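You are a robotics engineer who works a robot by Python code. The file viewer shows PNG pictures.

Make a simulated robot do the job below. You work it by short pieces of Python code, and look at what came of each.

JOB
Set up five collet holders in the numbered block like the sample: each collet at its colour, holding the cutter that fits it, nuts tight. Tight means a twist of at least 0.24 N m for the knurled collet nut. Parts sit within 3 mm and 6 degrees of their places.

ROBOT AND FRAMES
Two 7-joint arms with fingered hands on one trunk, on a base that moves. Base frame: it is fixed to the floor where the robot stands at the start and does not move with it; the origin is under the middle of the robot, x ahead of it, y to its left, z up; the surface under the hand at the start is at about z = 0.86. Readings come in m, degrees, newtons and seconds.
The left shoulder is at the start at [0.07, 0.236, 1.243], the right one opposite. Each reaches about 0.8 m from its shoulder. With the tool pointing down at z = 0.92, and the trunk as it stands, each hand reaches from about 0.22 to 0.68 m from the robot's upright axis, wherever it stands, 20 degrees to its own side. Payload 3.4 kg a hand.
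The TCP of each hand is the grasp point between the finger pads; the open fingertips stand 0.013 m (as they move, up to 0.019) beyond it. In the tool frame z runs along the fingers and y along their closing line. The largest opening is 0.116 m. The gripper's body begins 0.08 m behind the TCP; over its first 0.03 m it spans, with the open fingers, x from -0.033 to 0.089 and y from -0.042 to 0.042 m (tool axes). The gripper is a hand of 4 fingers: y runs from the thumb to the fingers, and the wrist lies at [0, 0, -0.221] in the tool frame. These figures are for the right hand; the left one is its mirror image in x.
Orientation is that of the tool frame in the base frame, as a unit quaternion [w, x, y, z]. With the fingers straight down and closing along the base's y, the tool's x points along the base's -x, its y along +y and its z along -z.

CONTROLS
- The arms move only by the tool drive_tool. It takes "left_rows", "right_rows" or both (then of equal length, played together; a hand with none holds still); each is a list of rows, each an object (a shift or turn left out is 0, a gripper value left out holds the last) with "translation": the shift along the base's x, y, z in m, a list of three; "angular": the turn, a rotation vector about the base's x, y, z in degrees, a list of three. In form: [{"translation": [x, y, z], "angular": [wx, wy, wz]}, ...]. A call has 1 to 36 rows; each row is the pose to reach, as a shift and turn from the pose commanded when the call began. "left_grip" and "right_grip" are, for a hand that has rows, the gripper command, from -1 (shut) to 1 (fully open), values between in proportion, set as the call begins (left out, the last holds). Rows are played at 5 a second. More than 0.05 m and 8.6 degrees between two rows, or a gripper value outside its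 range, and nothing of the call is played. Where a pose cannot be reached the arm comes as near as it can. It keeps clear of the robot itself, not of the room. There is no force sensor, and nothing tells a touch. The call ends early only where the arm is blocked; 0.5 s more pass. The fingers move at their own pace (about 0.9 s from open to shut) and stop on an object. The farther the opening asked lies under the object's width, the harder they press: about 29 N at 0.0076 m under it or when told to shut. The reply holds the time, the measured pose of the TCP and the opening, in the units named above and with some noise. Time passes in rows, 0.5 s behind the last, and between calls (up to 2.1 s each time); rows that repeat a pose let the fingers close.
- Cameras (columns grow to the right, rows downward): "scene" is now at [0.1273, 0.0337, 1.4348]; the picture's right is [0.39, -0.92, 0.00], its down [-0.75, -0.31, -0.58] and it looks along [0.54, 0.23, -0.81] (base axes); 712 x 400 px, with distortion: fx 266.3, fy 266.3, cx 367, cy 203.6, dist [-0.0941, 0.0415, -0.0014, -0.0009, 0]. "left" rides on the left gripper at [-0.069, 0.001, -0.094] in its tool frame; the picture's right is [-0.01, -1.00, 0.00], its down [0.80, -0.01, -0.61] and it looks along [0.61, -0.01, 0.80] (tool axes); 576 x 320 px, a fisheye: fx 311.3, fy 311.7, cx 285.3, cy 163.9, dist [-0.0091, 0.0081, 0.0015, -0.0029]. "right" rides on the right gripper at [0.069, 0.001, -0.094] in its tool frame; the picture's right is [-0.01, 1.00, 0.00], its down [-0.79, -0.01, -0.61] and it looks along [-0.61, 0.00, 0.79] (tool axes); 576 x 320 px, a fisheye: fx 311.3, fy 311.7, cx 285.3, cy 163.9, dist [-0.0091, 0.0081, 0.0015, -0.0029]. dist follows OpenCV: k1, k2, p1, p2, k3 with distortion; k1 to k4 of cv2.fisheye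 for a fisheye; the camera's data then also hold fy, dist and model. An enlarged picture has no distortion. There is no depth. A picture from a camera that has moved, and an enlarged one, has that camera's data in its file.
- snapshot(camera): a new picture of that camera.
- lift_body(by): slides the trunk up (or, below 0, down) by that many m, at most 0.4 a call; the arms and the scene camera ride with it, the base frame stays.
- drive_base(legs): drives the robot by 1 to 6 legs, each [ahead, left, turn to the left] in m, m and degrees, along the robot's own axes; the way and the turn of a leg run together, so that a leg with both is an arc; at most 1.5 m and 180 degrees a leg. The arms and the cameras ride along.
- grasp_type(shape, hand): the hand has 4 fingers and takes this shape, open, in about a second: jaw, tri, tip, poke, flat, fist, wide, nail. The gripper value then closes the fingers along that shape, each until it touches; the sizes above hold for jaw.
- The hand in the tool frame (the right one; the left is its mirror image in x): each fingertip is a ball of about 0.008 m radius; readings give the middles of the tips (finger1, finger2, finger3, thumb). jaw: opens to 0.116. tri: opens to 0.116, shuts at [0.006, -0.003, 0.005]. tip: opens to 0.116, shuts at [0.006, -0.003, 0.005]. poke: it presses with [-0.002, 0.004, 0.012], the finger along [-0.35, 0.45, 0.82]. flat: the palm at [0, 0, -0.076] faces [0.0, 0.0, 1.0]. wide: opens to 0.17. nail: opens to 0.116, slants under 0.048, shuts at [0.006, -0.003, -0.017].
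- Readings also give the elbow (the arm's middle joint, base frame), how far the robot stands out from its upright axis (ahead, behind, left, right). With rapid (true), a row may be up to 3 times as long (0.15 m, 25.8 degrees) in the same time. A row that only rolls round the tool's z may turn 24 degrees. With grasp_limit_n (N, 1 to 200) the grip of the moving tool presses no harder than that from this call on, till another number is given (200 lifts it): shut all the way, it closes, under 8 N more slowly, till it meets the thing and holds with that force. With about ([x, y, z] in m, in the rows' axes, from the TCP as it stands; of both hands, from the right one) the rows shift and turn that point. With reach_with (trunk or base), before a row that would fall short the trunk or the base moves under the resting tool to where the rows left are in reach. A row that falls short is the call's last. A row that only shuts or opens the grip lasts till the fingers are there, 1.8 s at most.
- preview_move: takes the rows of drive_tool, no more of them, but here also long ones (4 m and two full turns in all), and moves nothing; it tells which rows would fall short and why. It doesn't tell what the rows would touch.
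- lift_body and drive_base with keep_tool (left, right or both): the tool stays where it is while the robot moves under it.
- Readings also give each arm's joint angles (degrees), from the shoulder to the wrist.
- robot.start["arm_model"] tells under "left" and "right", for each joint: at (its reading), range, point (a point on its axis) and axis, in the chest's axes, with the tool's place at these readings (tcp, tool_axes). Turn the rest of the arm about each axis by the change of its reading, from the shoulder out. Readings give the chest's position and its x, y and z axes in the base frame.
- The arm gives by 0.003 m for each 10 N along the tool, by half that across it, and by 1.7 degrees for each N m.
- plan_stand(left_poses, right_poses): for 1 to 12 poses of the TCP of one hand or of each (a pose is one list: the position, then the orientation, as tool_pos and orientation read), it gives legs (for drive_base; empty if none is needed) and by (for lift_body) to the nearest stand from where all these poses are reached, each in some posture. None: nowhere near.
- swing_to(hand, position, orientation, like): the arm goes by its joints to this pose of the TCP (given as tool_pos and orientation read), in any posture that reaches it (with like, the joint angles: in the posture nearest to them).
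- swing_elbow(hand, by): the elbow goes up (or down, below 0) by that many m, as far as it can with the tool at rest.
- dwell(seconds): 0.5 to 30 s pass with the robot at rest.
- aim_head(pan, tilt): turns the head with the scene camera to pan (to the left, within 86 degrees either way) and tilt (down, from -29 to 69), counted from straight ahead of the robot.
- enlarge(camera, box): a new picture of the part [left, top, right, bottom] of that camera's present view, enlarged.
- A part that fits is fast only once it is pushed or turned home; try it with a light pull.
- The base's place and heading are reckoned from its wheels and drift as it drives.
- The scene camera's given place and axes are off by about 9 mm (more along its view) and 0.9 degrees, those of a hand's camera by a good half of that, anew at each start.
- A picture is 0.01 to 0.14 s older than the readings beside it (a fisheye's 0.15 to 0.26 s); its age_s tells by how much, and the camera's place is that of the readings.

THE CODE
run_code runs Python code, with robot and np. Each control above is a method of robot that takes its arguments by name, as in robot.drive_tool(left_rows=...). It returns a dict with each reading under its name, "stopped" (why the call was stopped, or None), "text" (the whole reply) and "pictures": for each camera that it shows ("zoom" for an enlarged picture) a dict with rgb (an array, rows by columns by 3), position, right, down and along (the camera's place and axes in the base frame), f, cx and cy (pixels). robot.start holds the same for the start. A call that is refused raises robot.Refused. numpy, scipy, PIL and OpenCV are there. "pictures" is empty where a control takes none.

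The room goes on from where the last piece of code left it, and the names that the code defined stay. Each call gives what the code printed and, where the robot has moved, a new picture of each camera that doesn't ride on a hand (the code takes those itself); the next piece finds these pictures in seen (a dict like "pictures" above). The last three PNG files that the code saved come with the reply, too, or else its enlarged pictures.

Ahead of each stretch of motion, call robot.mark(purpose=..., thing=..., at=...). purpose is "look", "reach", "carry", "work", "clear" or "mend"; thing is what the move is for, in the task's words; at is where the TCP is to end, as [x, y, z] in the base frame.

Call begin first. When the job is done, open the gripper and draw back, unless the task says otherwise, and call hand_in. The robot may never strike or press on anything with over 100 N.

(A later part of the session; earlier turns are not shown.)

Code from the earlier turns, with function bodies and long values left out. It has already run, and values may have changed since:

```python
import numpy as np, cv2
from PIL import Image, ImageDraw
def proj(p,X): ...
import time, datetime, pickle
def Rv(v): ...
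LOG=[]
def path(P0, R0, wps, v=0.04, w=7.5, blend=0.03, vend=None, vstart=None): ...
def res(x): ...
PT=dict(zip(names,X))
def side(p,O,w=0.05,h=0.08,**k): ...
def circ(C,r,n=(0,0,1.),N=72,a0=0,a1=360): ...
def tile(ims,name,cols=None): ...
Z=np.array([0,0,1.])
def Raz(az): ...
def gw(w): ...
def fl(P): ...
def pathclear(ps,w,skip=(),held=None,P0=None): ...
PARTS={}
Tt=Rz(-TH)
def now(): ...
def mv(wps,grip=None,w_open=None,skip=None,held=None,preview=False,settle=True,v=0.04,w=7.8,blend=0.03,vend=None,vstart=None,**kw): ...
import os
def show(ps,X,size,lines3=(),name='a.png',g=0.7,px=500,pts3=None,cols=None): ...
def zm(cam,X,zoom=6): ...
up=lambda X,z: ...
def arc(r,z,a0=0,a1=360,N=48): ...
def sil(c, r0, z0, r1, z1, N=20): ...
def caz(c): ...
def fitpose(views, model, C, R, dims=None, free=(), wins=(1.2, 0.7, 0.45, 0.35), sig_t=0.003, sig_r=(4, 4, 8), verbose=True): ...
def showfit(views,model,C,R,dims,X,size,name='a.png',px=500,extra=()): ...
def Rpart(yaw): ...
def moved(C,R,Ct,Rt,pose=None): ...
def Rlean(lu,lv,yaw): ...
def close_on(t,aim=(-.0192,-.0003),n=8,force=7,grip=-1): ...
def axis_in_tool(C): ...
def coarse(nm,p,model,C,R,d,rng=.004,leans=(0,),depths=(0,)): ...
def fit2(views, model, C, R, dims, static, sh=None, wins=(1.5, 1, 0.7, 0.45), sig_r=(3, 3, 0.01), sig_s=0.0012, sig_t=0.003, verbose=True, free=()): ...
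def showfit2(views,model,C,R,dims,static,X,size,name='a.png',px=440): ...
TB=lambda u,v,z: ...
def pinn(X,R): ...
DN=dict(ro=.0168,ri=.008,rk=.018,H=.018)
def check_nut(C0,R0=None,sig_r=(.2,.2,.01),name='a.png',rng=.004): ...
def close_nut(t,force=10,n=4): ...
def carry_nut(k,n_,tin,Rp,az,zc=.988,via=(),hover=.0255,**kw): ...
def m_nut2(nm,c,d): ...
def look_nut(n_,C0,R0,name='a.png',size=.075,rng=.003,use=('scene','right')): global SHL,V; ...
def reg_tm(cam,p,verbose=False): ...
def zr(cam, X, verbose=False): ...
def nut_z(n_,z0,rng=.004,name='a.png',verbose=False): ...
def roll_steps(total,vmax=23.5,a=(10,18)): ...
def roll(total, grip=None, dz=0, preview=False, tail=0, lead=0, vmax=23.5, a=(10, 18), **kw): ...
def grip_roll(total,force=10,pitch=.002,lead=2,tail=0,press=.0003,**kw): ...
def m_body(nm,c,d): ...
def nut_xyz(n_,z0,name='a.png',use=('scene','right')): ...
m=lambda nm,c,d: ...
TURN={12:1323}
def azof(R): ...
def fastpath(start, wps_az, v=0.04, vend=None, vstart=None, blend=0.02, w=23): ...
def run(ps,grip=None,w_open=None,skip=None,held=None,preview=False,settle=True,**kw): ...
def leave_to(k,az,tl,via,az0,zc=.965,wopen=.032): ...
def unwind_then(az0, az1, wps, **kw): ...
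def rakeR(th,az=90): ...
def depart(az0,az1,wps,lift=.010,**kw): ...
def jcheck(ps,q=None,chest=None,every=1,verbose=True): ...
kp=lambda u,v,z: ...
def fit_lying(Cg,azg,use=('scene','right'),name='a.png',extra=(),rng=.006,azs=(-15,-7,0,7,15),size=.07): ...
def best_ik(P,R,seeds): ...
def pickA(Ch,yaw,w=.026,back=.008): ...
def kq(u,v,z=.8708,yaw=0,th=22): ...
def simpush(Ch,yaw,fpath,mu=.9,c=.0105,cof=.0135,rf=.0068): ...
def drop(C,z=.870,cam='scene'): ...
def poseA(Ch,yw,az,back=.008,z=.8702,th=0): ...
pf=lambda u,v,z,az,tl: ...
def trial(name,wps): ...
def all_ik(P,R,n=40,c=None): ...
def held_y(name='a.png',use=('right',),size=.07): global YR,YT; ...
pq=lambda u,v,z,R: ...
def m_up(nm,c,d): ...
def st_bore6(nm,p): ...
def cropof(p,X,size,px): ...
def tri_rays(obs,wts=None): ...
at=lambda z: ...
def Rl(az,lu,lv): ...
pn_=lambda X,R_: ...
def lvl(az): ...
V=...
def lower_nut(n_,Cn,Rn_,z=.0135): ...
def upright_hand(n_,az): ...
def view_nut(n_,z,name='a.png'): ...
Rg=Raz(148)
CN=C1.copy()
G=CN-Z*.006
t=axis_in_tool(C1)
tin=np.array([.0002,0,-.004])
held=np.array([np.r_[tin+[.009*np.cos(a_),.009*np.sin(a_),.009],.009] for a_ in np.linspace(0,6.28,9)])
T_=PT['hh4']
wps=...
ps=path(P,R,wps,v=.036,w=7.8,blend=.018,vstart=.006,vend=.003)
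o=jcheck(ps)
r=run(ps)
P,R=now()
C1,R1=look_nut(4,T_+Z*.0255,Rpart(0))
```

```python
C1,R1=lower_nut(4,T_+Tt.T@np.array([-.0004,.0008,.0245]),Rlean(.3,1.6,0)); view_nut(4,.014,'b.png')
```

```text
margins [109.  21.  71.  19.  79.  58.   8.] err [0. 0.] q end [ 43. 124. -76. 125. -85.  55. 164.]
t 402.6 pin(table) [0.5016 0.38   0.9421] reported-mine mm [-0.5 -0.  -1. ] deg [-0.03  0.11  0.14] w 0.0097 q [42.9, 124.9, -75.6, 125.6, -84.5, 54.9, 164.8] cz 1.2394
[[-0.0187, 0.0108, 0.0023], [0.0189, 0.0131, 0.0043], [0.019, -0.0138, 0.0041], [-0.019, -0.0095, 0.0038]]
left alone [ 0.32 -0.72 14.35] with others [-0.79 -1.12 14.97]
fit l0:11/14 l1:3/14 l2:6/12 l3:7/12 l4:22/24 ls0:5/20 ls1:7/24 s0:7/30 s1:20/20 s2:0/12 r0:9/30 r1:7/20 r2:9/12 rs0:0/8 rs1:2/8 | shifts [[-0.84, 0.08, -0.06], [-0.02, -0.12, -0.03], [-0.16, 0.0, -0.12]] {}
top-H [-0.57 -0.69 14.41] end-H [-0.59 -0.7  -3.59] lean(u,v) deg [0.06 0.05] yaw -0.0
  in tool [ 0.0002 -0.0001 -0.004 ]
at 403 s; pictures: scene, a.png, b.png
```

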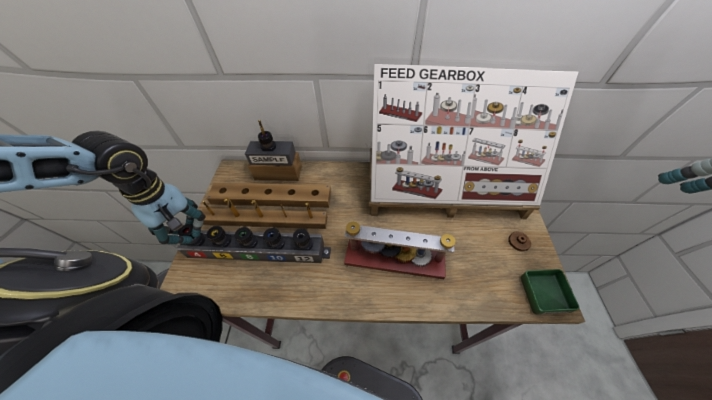

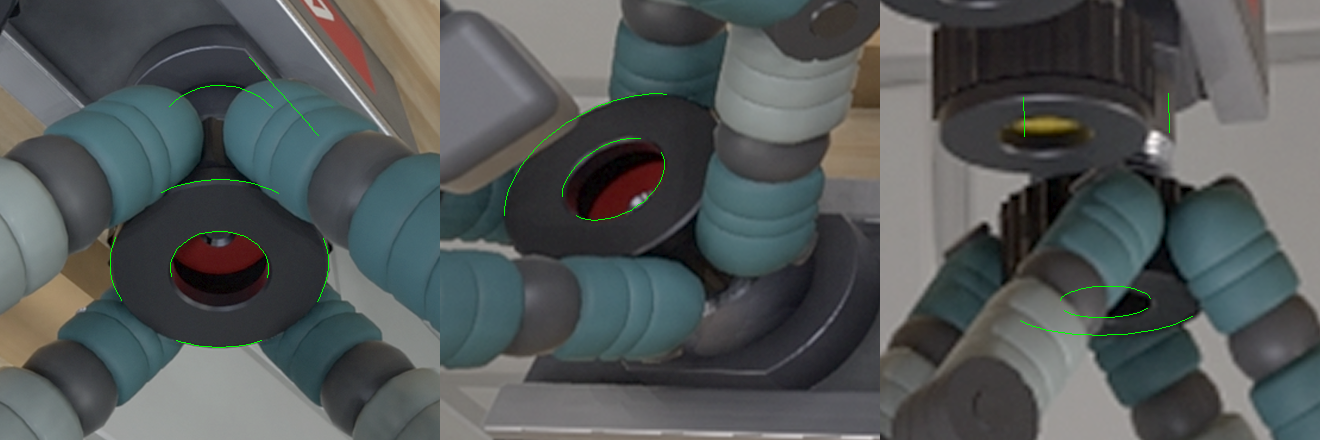

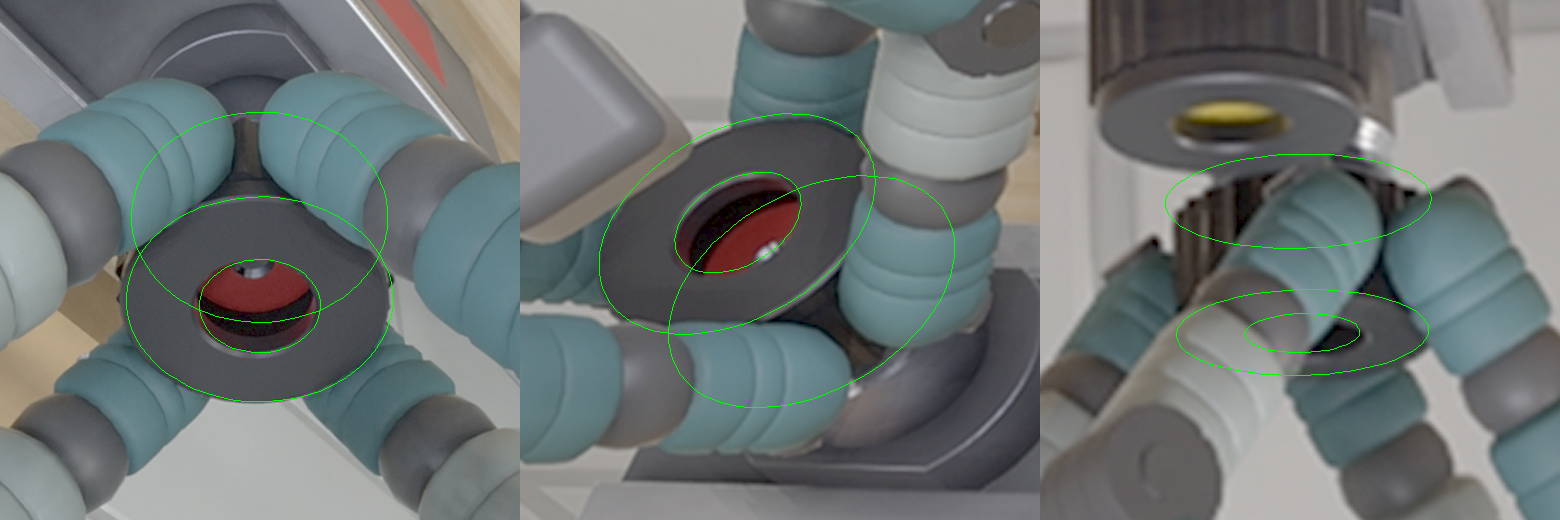

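```python
P,R=now(); print(Tt@(P-T_)*1000)
P1=up(T_,P[2]-.0012)+Tt.T@np.array([0,-.0003,0]); R1_=Raz(230)
robot.mark(purpose='work',thing='collet nut',at=fl(P1-Z*.005))
th=roll_steps(330); ps=[(P1,R1_)]+[(P1-Z*.0015*t/360,R1_@Rv([0,0,t])) for t in th]
r=run(ps,settle=False); print(r['left_fingertips'])
r=roll(-330,grip=gw(.024),lead=1,tail=1,dz=.0012); TURN[4]=330
print(Tt@(now()[0]-T_)*1000); view_nut(4,.0126)
```

```text
[ 0.2872 -0.8691 10.476 ]
t 406.6 pin(table) [0.5101 0.3764 0.94  ] reported-mine mm [-0.5 -1.2  0.3] deg [-0.21 -0.29  0.52] w 0.0095 q [52.7, 124.0, -82.1, 124.5, -85.8, 58.6, -167.2] cz 1.2385
[[-0.0187, 0.0108, 0.0023], [0.0189, 0.0131, 0.0043], [0.019, -0.0138, 0.0041], [-0.0197, -0.0092, 0.0041]]
t 411.3 pin(table) [0.5012 0.3804 0.9412] reported-mine mm [-0.6 -1.5 -0.3] deg [-0.1  -0.06  0.39] w 0.0246 q [45.1, 124.3, -77.7, 124.4, -83.3, 55.0, 162.7] cz 1.2406
[ 0.    -0.3    9.101]
at 411 s; pictures: scene, a.png
```

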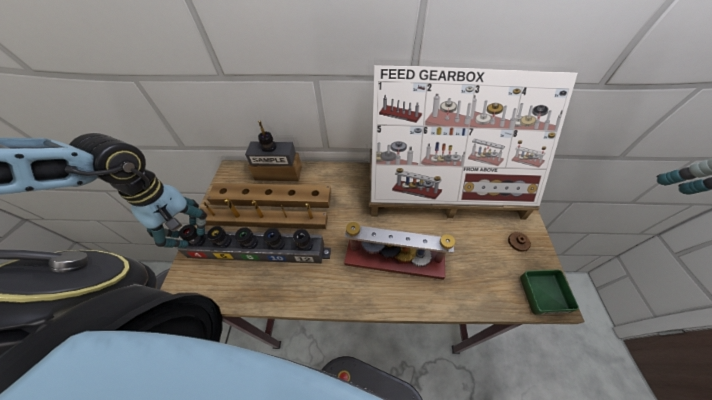

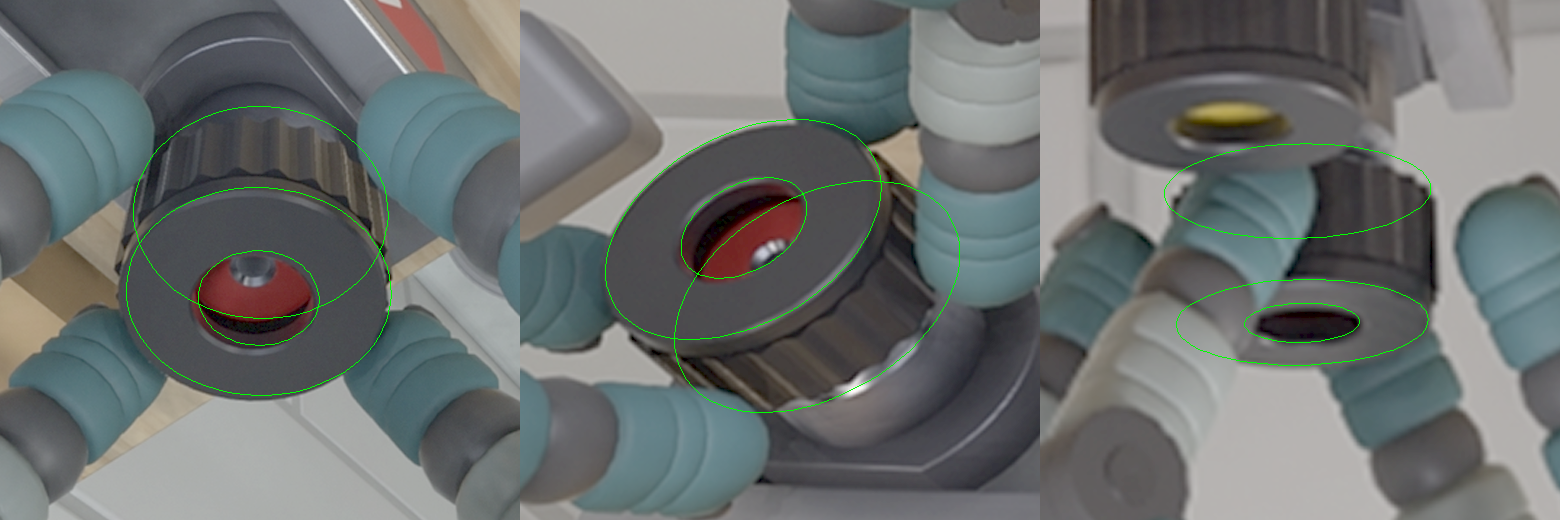

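```python
for i in range(2):
    r=grip_roll(330,pitch=.0015)
    r=roll(-330,grip=gw(.023),lead=1,tail=1,dz=.0011); TURN[4]+=330
view_nut(4,.0099)
r=grip_roll(330,pitch=.0015); TURN[4]+=330
PARTS['N4']=[(PT['hh4']+Z*.0087,.018)]
print(azof(now()[1]),r['left_fingertips'],TURN)
ims=[]
for k in ('c6','c12','c10','c4','c8'):
    X=PT[k]-Z*.03
    ims.append(side(zm('scene',X,6),up(X,.918),.03,.08,res=.000125,grid=.01))
tile(ims,'b.png')
```

```text
t 416.2 pin(table) [0.5101 0.3764 0.9396] reported-mine mm [ 0.6  0.5 -1.7] deg [-0.02 -0.07 -0.13] w 0.0129 q [52.9, 123.7, -82.5, 124.5, -86.3, 58.8, -167.3] cz 1.2391
t 420.6 pin(table) [0.5012 0.3804 0.9407] reported-mine mm [-2.4 -1.7 -1.4] deg [-0.03 -0.07  0.17] w 0.023 q [45.3, 124.2, -78.0, 124.5, -83.8, 55.0, 162.8] cz 1.2407
t 425.5 pin(table) [0.5101 0.3764 0.939 ] reported-mine mm [-0.6  1.3 -2. ] deg [-0.08 -0.2  -0.18] w 0.0126 q [53.6, 123.4, -83.3, 124.4, -87.0, 58.7, -167.1] cz 1.2412
t 430.3 pin(table) [0.5012 0.3804 0.9401] reported-mine mm [-0.6  0.8 -1.6] deg [-0.06 -0.18  0.28] w 0.0241 q [44.1, 124.4, -77.4, 124.4, -83.1, 54.2, 162.4] cz 1.2403
t 435.4 pin(table) [0.5101 0.3764 0.9384] reported-mine mm [-0.2 -1.6 -0.9] deg [-0.1  -0.36 -0.1 ] w 0.0119 q [53.7, 123.5, -83.1, 124.5, -86.8, 58.8, -167.1] cz 1.2398
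-99.99999999999996 [[-0.0188, 0.0099, 0.0037], [0.0193, 0.0139, 0.0043], [0.0187, -0.0135, 0.0043], [-0.0187, -0.0095, 0.0033]] {12: 1323, 10: 1323, 8: 1320, 6: 1320, 4: 1320}
at 435 s; pictures: scene, a.png, b.png
```

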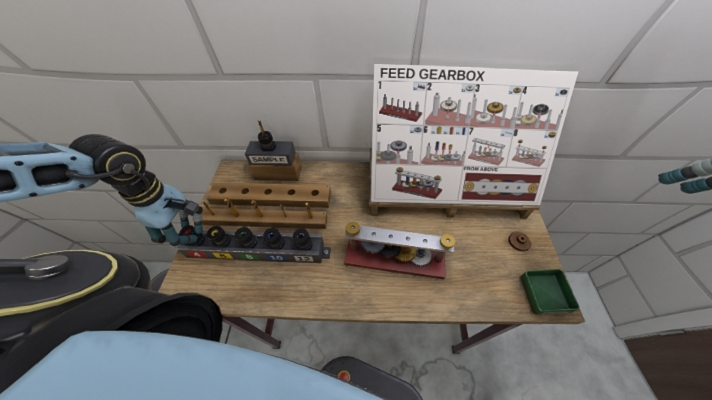

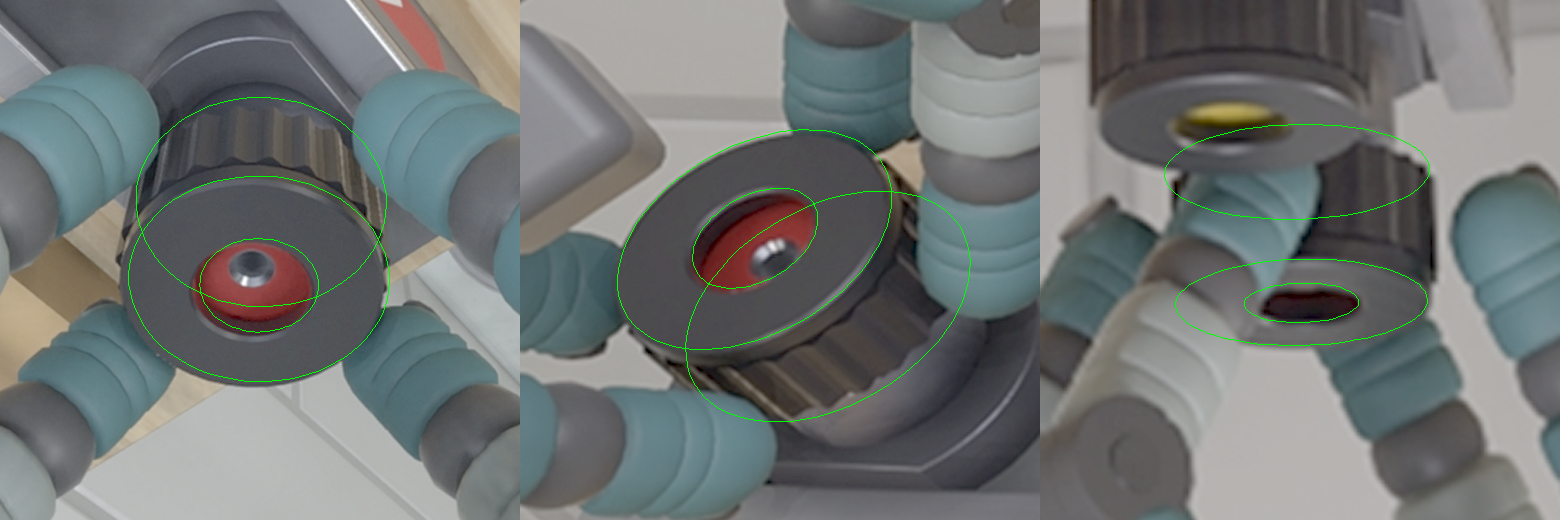

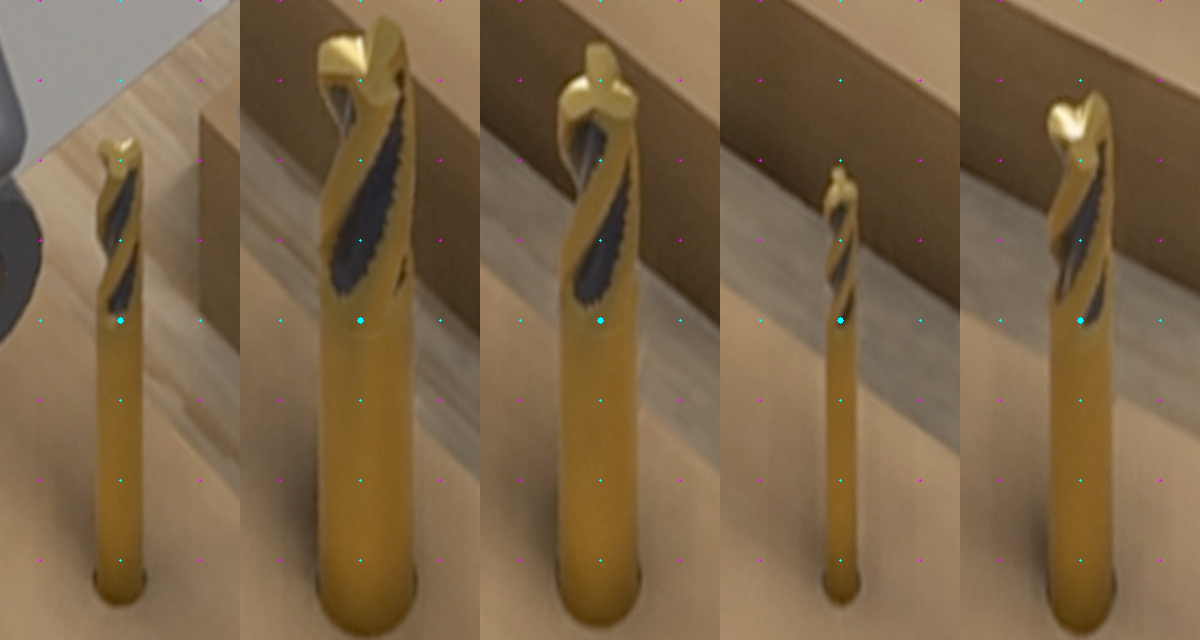

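```python
ZS=.8853; RCUT={n:(n-.3)/2000 for n in (4,6,8,10,12)}
def m_cut(nm,c,d): 
    o=sil(c,d['r'],d['z0'],d['r'],d['z1'],20)
    if d.get('end') is not None: az=caz(c); o=o+[arc(d['r']-d.get('ch',0),d['end'],az-60,az+60,12)]
    return o
CUT={}; ims=[]
for n in (6,12,10,4,8):
    X=up(PT['c%d'%n],.905); VV=[('scene',zr('scene',X)),('right',zr('right',X))]
    d={'r':RCUT[n],'z0':-.016,'z1':.010}
    C,R,dm=fitpose(VV,m_cut,X+Tt.T@np.array([0,-.0004,0]),Rpart(0),d,wins=(1.5,1,.7,.5),sig_r=(1,1,.01),sig_t=.002)
    C=C+R[:,2]*(.905-C[2]); CUT[n]=C; print(n,Tt@C,'lean',np.round(np.degrees((Tt@R[:,2])[:2]),2))
    ims+=showfit(VV,m_cut,C,R,d,C+Z*.008,.075,None,px=330)
tile(ims[0::2]+ims[1::2],'a.png',5)
```

```text
fit [('s0', '20/20'), ('s1', '20/20'), ('r0', '20/20'), ('r1', '20/20')] {}
6 [0.5991 0.3953 0.905 ] lean [0.   0.22]
fit [('s0', '20/20'), ('s1', '14/20'), ('r0', '20/20'), ('r1', '20/20')] {}
12 [0.5993 0.3317 0.905 ] lean [-0.07 -0.02]
fit [('s0', '20/20'), ('s1', '19/20'), ('r0', '20/20'), ('r1', '20/20')] {}
10 [0.5992 0.2673 0.905 ] lean [0.02 0.02]
fit [('s0', '20/20'), ('s1', '20/20'), ('r0', '20/20'), ('r1', '20/20')] {}
4 [0.5992 0.2032 0.905 ] lean [0.02 0.43]
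fit [('s0', '20/20'), ('s1', '20/20'), ('r0', '20/20'), ('r1', '20/20')] {}
8 [0.5991 0.139  0.905 ] lean [-0.14  0.33]
at 435 s; pictures: a.png
```

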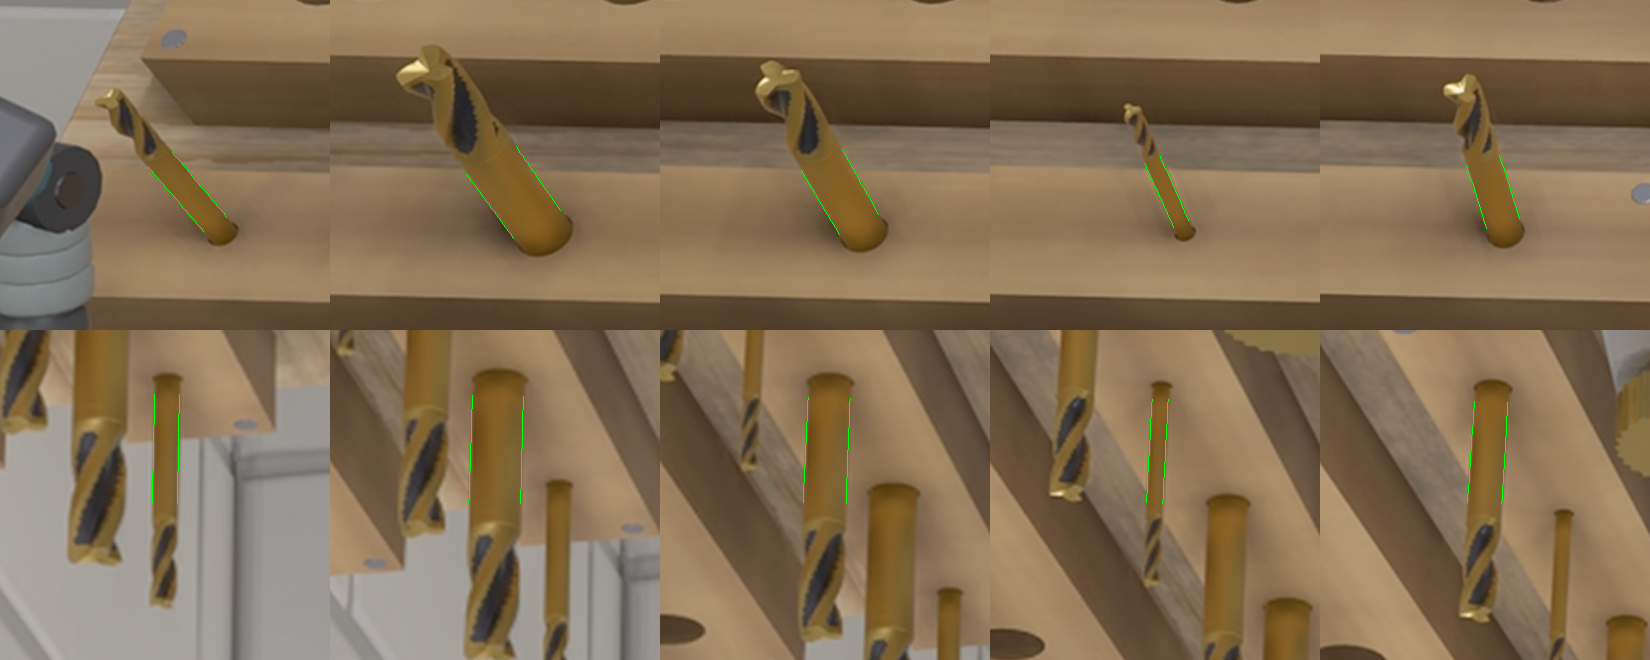

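```python
ZP=.911; PINC=np.array([-.0194,.0003,.005]); pc=lambda X,R_:(np.asarray(X)-R_@PINC,R_); RC_=Raz(-90)
TIP={n:PT['c%d'%n][2] for n in CUT}
for n in CUT: PARTS['c%d'%n]=[(up(CUT[n],TIP[n]),RCUT[n])]
def reach_cutter(n,w=.024,zc=.985,first=(),preview=False,skip=()):
    P,R=now(); G=up(CUT[n],ZP)
    wps=list(first)+[(up(P,zc),R),pc(up(G,max(zc-.005,TIP[n]+.03)),RC_),pc(G,RC_)]
    ps=[(P,R)]+path(P,R,wps,v=.032,w=7.8,blend=.014,vstart=.006,vend=.004)
    c=pathclear(ps,w,['table']+list(skip),P0=(P,R)); print(len(ps),c); jcheck(ps)
    if preview: return
    assert c[0][1]>.5
    robot.mark(purpose='reach',thing='%d mm cutter'%n,at=fl(wps[-1][0]))
    return run(ps,grip=gw(w))
def see_cutter(n,name='a.png'):
    # cutter in the strip, relative to the hand
    P,R=now(); G=up(CUT[n],ZP); X=G-Z*.012; a=zm('left',X,2.6)
    def m(nm,c,d): return sil(c,d['r'],-.023,d['r'],-.008,20)+[arc(d['r']+.0003,ZS-ZP,caz(c)-70,caz(c)+70,14)]
    d={'r':RCUT[n]}; C,Rr=coarse('left',a,m,G,Rpart(0),d,rng=.003,depths=(0,))
    c=a['position']; B=C+Z*(ZS-ZP); B=c+(B-c)*(ZS-c[2])/(B[2]-c[2]); C=up(B,ZP); t=(C-P)@R
    print('seen-map',np.round(Tt@(C-G)*1000,2),'in tool',np.round(t*1000,2))
    ims=showfit([('left',a)],m,C,Rpart(0),d,X,.07,None,px=480)
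    tp=[P+R@np.array([-.019,s*(.008+LOG[-1][0]['left_grip_width']/2),.005]) for s in (1,-1)]
    for nm in ('scene','right'): ims+=show([zr(nm,G)],G,.07,[circ(x,.008,R[:,0]) for x in tp]+[np.array(tp),np.array([G-Z*.025,G+Z*.03])],None,px=480)
    tile(ims,name); return t
r=reach_cutter(12,skip=['N4','K4','Hhole4']); t=see_cutter(12)
```

```text
10 [('c12', 5.6), ('N6', 9.8), ('Hhole6', 17.1), ('strip', 17.3)]
margins [115.  21.  64.  19.  74.  41.   3.] err [0. 0.] q end [  50.  102.  -74.  109.  -90.   65. -149.]
t 438.6 pin(table) [0.5993 0.3323 0.911 ] reported-mine mm [-0.4  0.8 -0.2] deg [-0.09 -0.05  0.39] w 0.0244 q [46.7, 102.5, -71.5, 110.1, -89.9, 64.1, -148.9] cz 1.2398
seen-map [ 0.65 -2.34  0.  ] in tool [-21.74   0.95   5.  ]
at 439 s; pictures: scene, a.png
```

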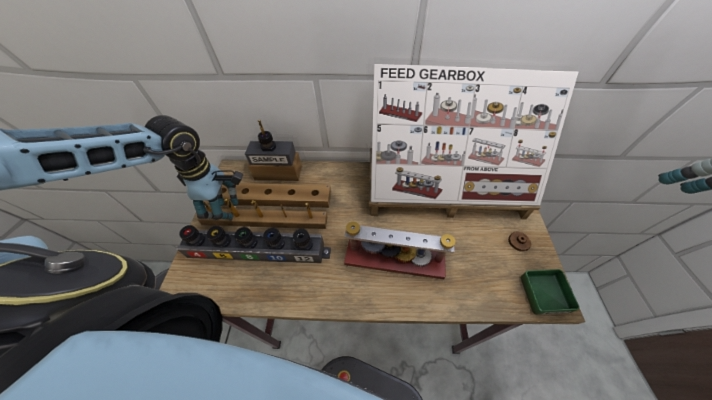

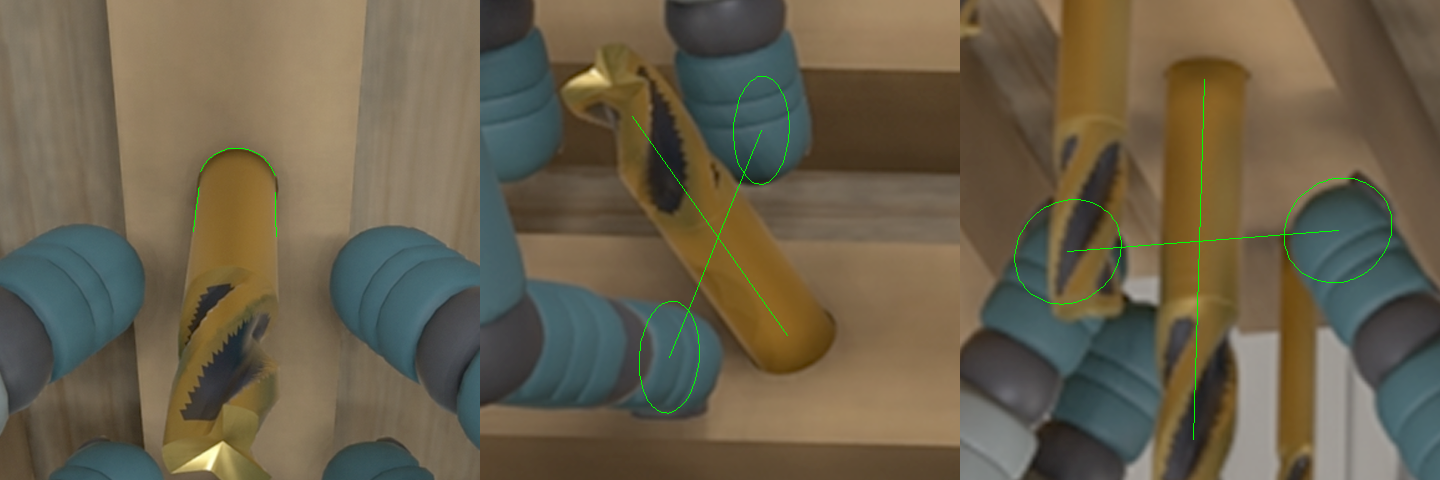

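```python
r=close_on((-.0204,.001),aim=PINC[:2],n=8,force=7); print(r['left_fingertips'])
t=see_cutter(12,'a.png')
```

```text
closed t 440.8 near gap 7.9 far gap -3.9 mid [-0.0186  0.001   0.0048]
[[-0.0183, 0.0129, 0.0056], [0.0192, 0.006, 0.0035], [0.0188, -0.0061, 0.0038], [-0.0189, -0.011, 0.004]]
seen-map [ 1.51 -1.09  0.  ] in tool [-19.49   1.1    5.01]
at 441 s; pictures: scene, a.png
```

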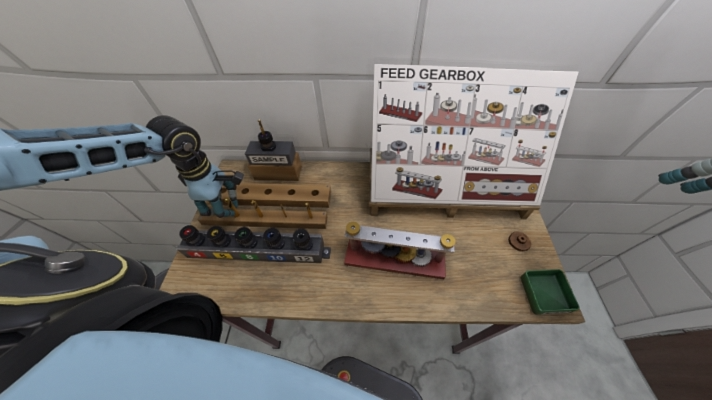

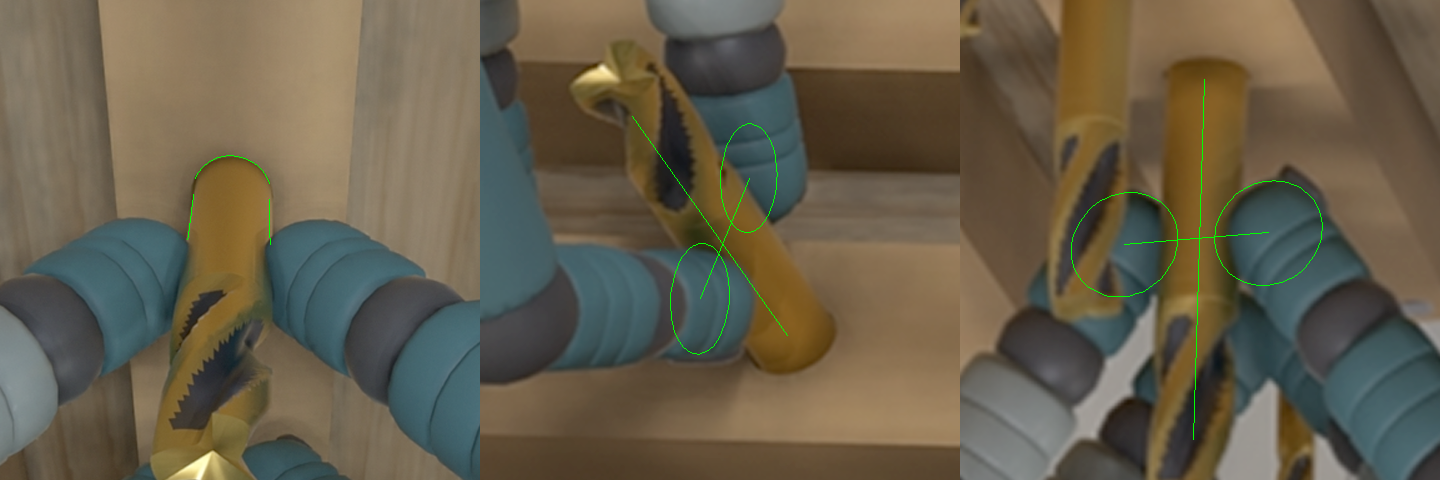

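```python
P,R=now(); PARTS.pop('c12')
robot.mark(purpose='carry',thing='12 mm cutter',at=fl(pc(PT['hh12']+Z*.024,RC_)[0]))
ps=[(P+Z*z_,R) for z_ in (.003,.009,.017,.026,.037,.052,.069,.084,.094,.098)]
r=run(ps); print(r['left_fingertips'])
P,R=now(); G=P+R@PINC; X=G-Z*.02
VV=[('left',zm('left',X,2.2)),('scene',zr('scene',X)),('right',zr('right',X))]
ims=[side(p,X,.05,.11,res=.00016,grid=.01) for nm,p in VV[1:]]+show([VV[0][1]],X,.07,name=None,px=680)
tile(ims,'a.png')
```

```text
t 443.4 pin(table) [0.6    0.3313 1.009 ] reported-mine mm [-0.2  0.2 -1.3] deg [-0.1  -0.13  0.33] w 0.0055 q [55.8, 108.0, -64.0, 113.8, -83.5, 79.3, -150.4] cz 1.241
[[-0.0183, 0.0129, 0.0056], [0.0192, 0.006, 0.0035], [0.0188, -0.0061, 0.0038], [-0.0189, -0.011, 0.004]]
at 443 s; pictures: scene
```

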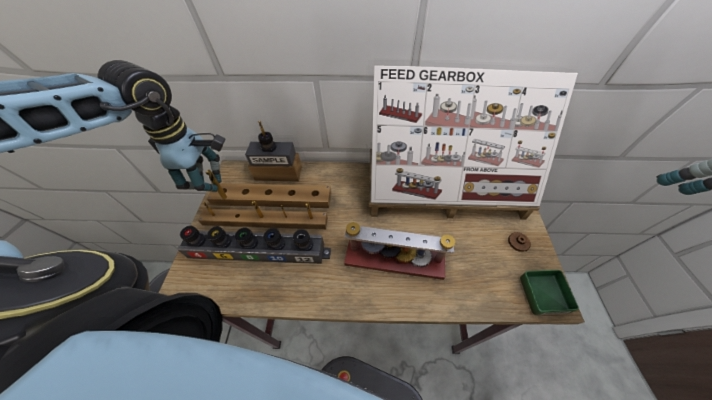

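```python
print([i.shape for i in ims]); tile(ims,'b.png')
```

```text
[(687, 312, 3), (687, 312, 3), (680, 680, 3)]
at 443 s; pictures: none, as the robot has not moved
```

```python
print(os.getcwd(), [(f,os.path.getsize(f),time.time()-os.path.getmtime(f)) for f in os.listdir('.') if f.endswith('.png')][:40], len(os.listdir('.')))
print(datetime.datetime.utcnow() if hasattr(datetime,'datetime') else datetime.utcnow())
Image.fromarray(ims[0]).save('c1.png')
```

```text
/workdir/runs/start0 [('mr1.png', 2172454, 6145.516525506973), ('r.png', 751590, 6875.480589151382), ('mr0.png', 1449377, 6600.27659034729), ('m0.png', 3332605, 6729.296603441238), ('ml1.png', 1358333, 6147.584591627121), ('a.png', 717336, 17.70838952064514), ('c.png', 116011, 3125.768505334854), ('m1.png', 2554882, 6248.320622444153), ('l.png', 619873, 6876.02065205574), ('ml0.png', 1365739, 6601.400659561157), ('b.png', 717336, 8.956441879272461)] 34
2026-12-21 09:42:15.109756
at 443 s; pictures: c1.png
```

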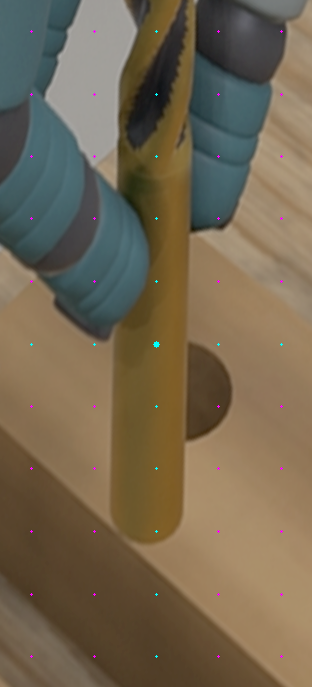

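```python
def m_held(nm,c,d):
    # origin: middle of the lower end face, z up along the shank
    az=caz(c); return sil(c,d['r'],.002,d['r'],d.get('top',.030),24)+[arc(d['r']-d.get('ch',.0002),0.0002,az-65,az+65,14)]
def guess_end(VV,n,E0,R0,rng=.004):
    d={'r':RCUT[n]}; obs=[]
    for nm,p in VV:
        if nm=='left': continue
        C,_=coarse(nm,p,m_held,E0,R0,d,rng=rng,depths=(0,)); obs.append((p,proj(p,C)))
    E,e=tri_rays(obs); print('coarse',np.round(Tt@(E-E0)*1000,1),e); return E
def fit_held(n,E0,R0,VV=None,name='a.png',rng=.004,size=.07):
    P,R=now(); X=E0+Z*.012; d={'r':RCUT[n]}
    VV=VV or [('left',zm('left',X,2.4)),('scene',zr('scene',X)),('right',zr('right',X))]
    E=guess_end(VV,n,E0,R0,rng)
    E,Rc,_=fitpose(VV[1:],m_held,E,R0,d,wins=(1.5,1,.7,.5),sig_r=(4,4,.01),sig_t=.002)
    print('end (table)',np.round(Tt@E,5),'lean',np.round(np.degrees((Tt@Rc[:,2])[:2]),2),'in tool',np.round((E-P)@R*1000,2))
    showfit(VV,m_held,E,Rc,d,X,size,name,px=520); return E,Rc
E,Rc=fit_held(12,G-Z*.044+Tt.T@np.array([0,.001,0]),Rpart(0))
```

```text
coarse [-0.7  0.2 -3.6] [0.59, 0.59]
fit [('s0', '24/24'), ('s1', '23/24'), ('s2', '4/14'), ('r0', '24/24'), ('r1', '24/24'), ('r2', '14/14')] {}
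end (table) [0.5987 0.3317 0.9618] lean [ 0.89 -1.5 ] in tool [-18.41  -1.08  52.2 ]
at 443 s; pictures: a.png
```

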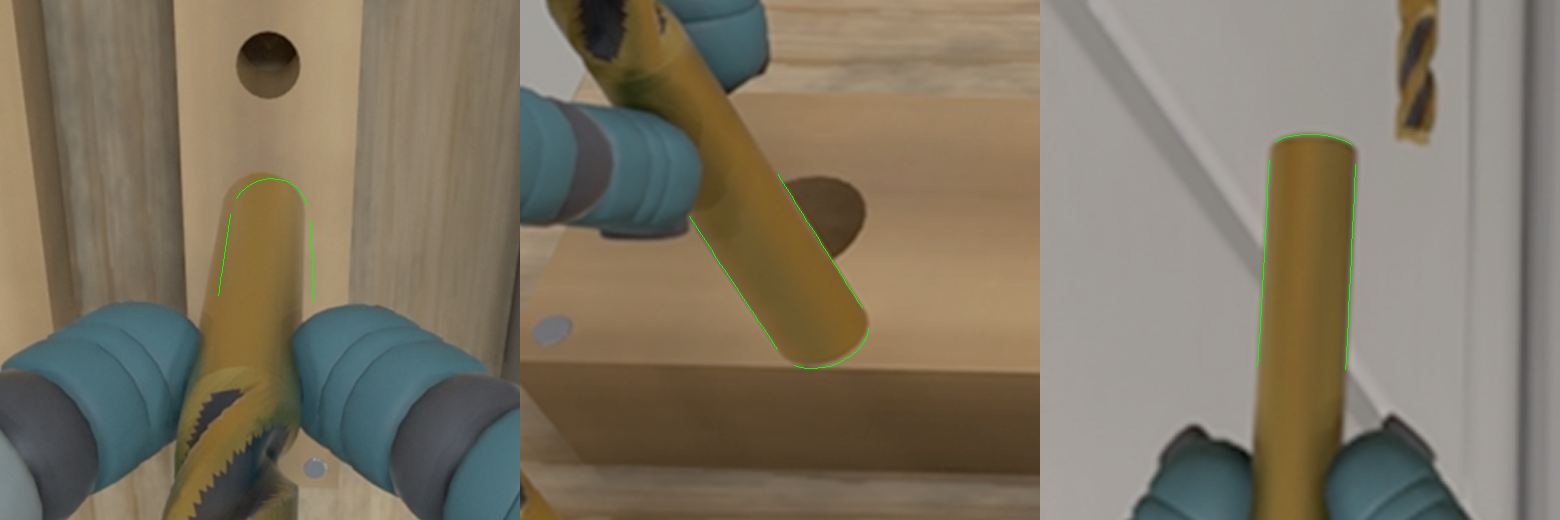

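```python
def carry_cutter(n,E,Rc,via=(),hover=.0125,zc=None,preview=False):
    T_=PT['hh%d'%n]; P,R=now(); at=lambda X:moved(E,Rc,X,Rpart(0),(P,R)); zc=zc or max(E[2],.962)
    tE=(E-P)@R; ax=Rc[:,2]@R; held=np.array([np.r_[tE+ax*s,RCUT[n]] for s in np.arange(RCUT[n],.04,.004)])
    wps=[at(X) for X in via]+[at(up(T_,zc+.003)),at(T_+Z*hover)]
    ps=path(P,R,wps,v=.028,w=5,blend=.010,vstart=.006,vend=.002)
    c=pathclear(ps,.008,['table'],held=held,P0=(P,R)); print(len(ps),c); jcheck(ps)
    if preview: return
    assert c[0][1]>.5
    r=run(ps); print(r['left_fingertips']); return T_+Z*hover
def st_nut(n,zt=.0085):
    C=PT['hh%d'%n]+Z*zt
    def st(nm,p):
        az=caz(p['position']-C)
        return [C+arc(DN['ro'],0,az+110,az+160,14)[0],C+arc(DN['ro'],0,az+200,az+250,14)[0],C+arc(DN['ri'],0,az-70,az+70,20)[0]]+([C+arc(DN['ro'],0,az+a0,az+a0+45,12)[0] for a0 in (55,-100)] if nm!='right' else [])
    return st
def over_bore(n,E0,R0=None,name='a.png',rng=.003,zt=.0085):
    global V
    T_=PT['hh%d'%n]; R0=Rpart(0) if R0 is None else R0; X=E0+Z*.004; d={'r':RCUT[n]}; P,R=now()
    VV=[('left',zm('left',X,2.6)),('scene',zr('scene',X)),('right',zr('right',X))]
    E=guess_end(VV,n,E0,R0,rng); E,Rc,_=fitpose(VV[1:],m_held,E,R0,d,wins=(1.2,.8,.5),sig_r=(3,3,.01),sig_t=.002,verbose=False)
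    print('static cams: end-H',np.round(Tt@(E-T_)*1000,2),'lean',np.round(np.degrees((Tt@Rc[:,2])[:2]),2))
    El,_=coarse('left',VV[0][1],m_held,E,Rc,d,rng=.003,depths=(0,)); st=st_nut(n,zt)
    E2,R2,V,sh=fit2(VV,m_held,E,Rc,d,st,sh=E-El,wins=(.9,.6,.45),sig_r=(3,3,.01))
    print('all cams:    end-H',np.round(Tt@(E2-T_)*1000,2),'lean',np.round(np.degrees((Tt@R2[:,2])[:2]),2))
    showfit2(V,m_held,E2,R2,d,st,X,.06,name,px=560); return E2,R2
E0=carry_cutter(12,E,Rc); E,Rc=over_bore(12,E0)
```

```text
11 [('N12', 3.8), ('K12', 8.2), ('Hhole12', 12.4), ('N10', 19.6)]
margins [113.  40.  84.   4.  70.  27.  23.] err [0. 0.] q end [  56.   88.  -60.  140.  -94.   86. -107.]
t 446.1 pin(table) [0.5139 0.14   0.997 ] reported-mine mm [-1.  -1.  -1.1] deg [-0.17 -0.32  0.38] w 0.0055 q [52.2, 88.6, -56.5, 140.8, -94.7, 85.8, -105.9] cz 1.241
[[-0.0183, 0.0119, 0.0056], [0.0192, 0.006, 0.0035], [0.0188, -0.0061, 0.0038], [-0.0189, -0.011, 0.004]]
coarse [-0.4 -1.9  2.4] [0.1, 0.1]
static cams: end-H [-0.4  -1.92 15.06] lean [0.28 0.44]
fit l0:22/24 l1:24/24 l2:14/14 ls0:5/14 ls1:3/14 ls2:10/20 ls3:5/12 ls4:11/12 s0:24/24 s1:0/24 s2:14/14 ss0:13/14 ss1:12/14 ss2:15/20 ss3:7/12 ss4:6/12 r0:24/24 r1:24/24 r2:14/14 rs0:14/14 rs1:13/14 rs2:16/20 | shifts [[-0.7, 1.47, -3.63], [0.55, 0.1, 0.35], [0.66, -0.08, 0.02]] {}
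all cams:    end-H [ 0.29 -1.78 15.  ] lean [0.42 0.53]
at 446 s; pictures: scene, a.png
```

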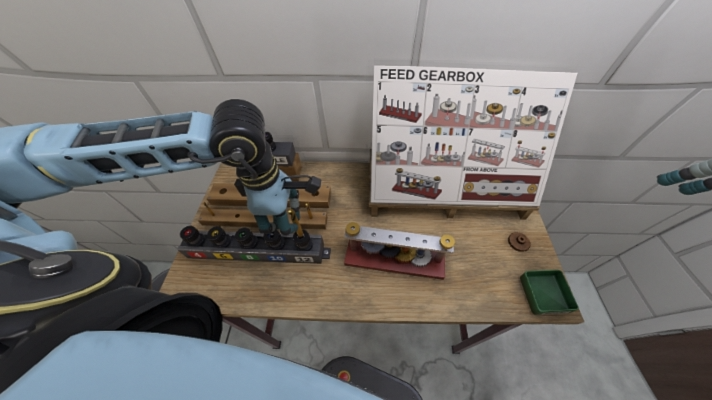

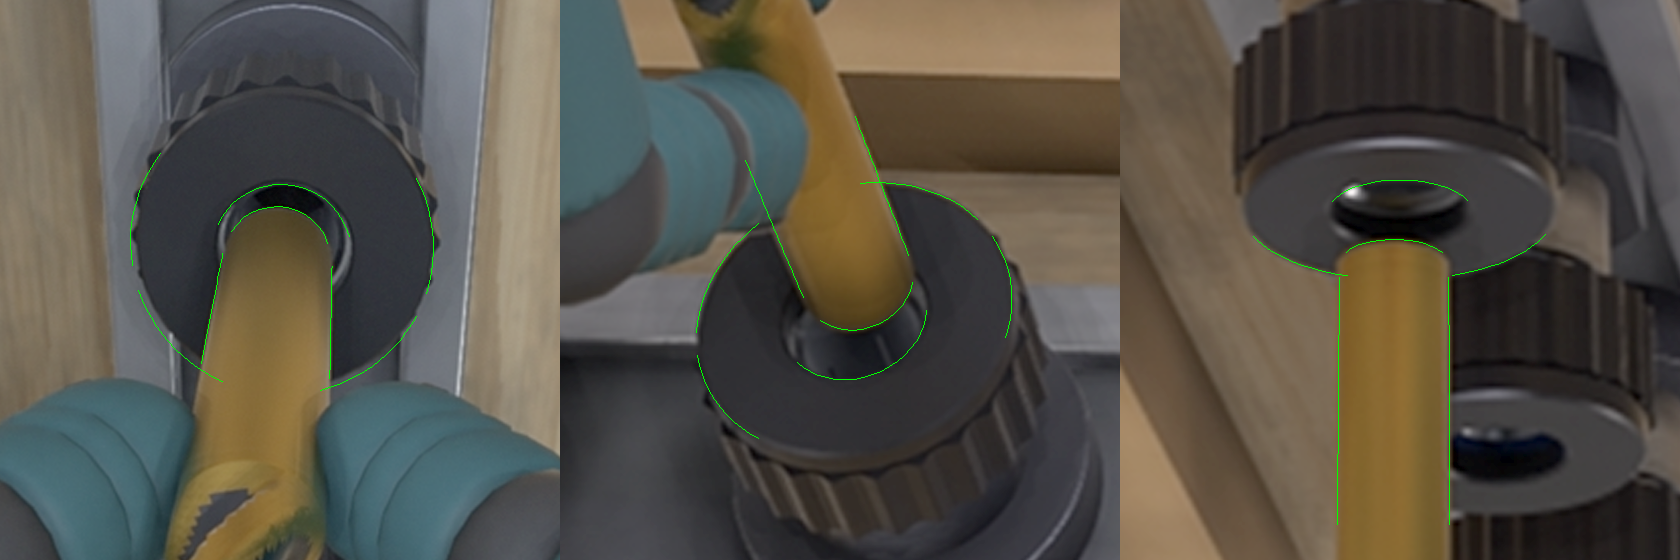

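```python
def step_to(n,E,Rc,z,rows=3,fix=1.):
    T_=PT['hh%d'%n]; P,R=now(); Rm=Rv(np.degrees(np.cross(Rc[:,2],Z))*fix)@Rc
    Pe,Re=moved(E,Rc,T_+Z*z,Rm,(P,R)); Pm=up(Pe,P[2])
    ps=[(P+(Pm-P)*min(1,f*1.5)+(Pe-Pm)*f,Re) for f in np.linspace(0,1,rows+1)[1:]]
    r=run(ps,settle=False); return T_+Z*z,Rm
E0,R0=step_to(12,E,Rc,.0095)
E,Rc=over_bore(12,E0,R0,rng=.0015)
```

```text
t 447.0 pin(table) [0.5133 0.1413 0.9915] reported-mine mm [ 0.1 -0.7 -1.6] deg [-0.14 -0.24  0.4 ] w 0.0055 q [51.5, 88.5, -57.1, 141.3, -96.3, 85.4, -105.3] cz 1.241
coarse [-0.8 -0.1 -0.3] [0.1, 0.1]
static cams: end-H [-0.69 -0.02  8.78] lean [-0.19 -0.07]
fit l0:10/24 l1:21/24 l2:14/14 ls0:13/14 ls1:11/14 ls2:15/20 ls3:9/12 ls4:9/12 s0:24/24 s1:3/24 s2:14/14 ss0:14/14 ss1:4/14 ss2:13/20 ss3:9/12 ss4:6/12 r0:24/24 r1:24/24 r2:9/14 rs0:14/14 rs1:13/14 rs2:17/20 | shifts [[-0.77, 0.92, -1.53], [0.6, 0.16, 0.33], [0.62, -0.06, 0.03]] {}
all cams:    end-H [-0.    0.28  8.83] lean [-0.16 -0.38]
at 447 s; pictures: scene, a.png
```

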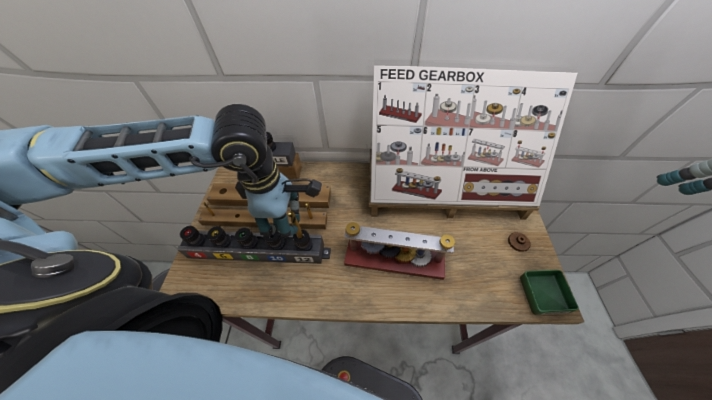

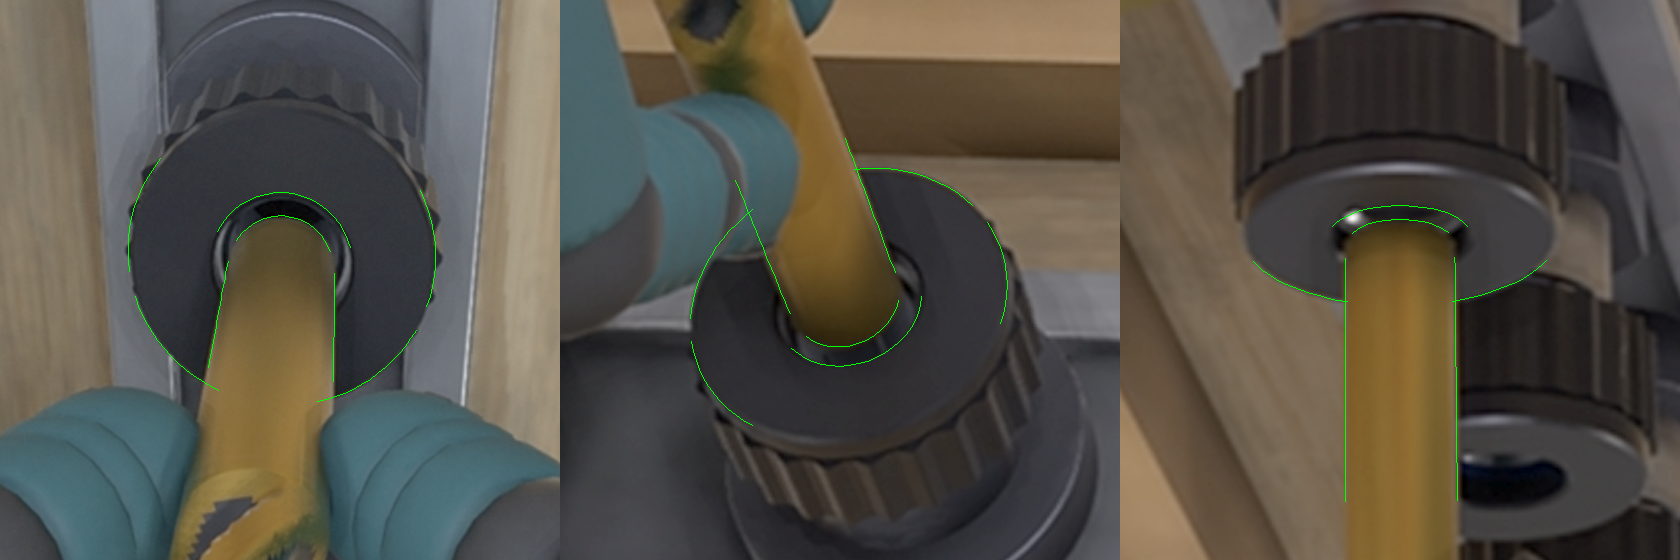

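```python
LEN={n:TIP[n]-.8638 for n in TIP}; print(LEN)
def side_cut(n,zend,name='a.png'):
    T_=PT['hh%d'%n]; X=T_+Z*(zend+LEN[n]*.6); ims=[]
    L=[circ(T_+Z*(zend+LEN[n]),RCUT[n]),circ(T_+Z*(zend+.0565),RCUT[n]),circ(T_+Z*.0085,DN['ro'])]
    for nm in ('left','scene','right'): ims+=show([zm(nm,X,2 if nm=='left' else 5)],X,.10,L,None,px=560)
    tile(ims,name)
side_cut(12,.0088,'b.png')
P,R=now(); robot.mark(purpose='work',thing='12 mm cutter',at=fl(P-Z*.033))
r=run([(P-Z*z_+Tt.T@np.array([0,-.0002,0]),R) for z_ in (.002,.004,.006,.008,.0105,.013)],settle=False); print(r['left_fingertips'])
side_cut(12,.0088-.013)
```

```text
{6: np.float64(0.07377863190273526), 12: np.float64(0.08598796870307746), 10: np.float64(0.08219853638089158), 4: np.float64(0.07016455937544375), 8: np.float64(0.07855607729004688)}
t 448.5 pin(table) [0.5133 0.1411 0.9785] reported-mine mm [-0.4 -1.7 -0.7] deg [-0.19 -0.25  0.32] w 0.0055 q [49.8, 88.1, -58.5, 140.9, -98.9, 83.8, -105.1] cz 1.241
[[-0.0183, 0.0119, 0.0056], [0.0192, 0.006, 0.0035], [0.0188, -0.0061, 0.0038], [-0.0189, -0.011, 0.004]]
at 449 s; pictures: scene, b.png, a.png
```

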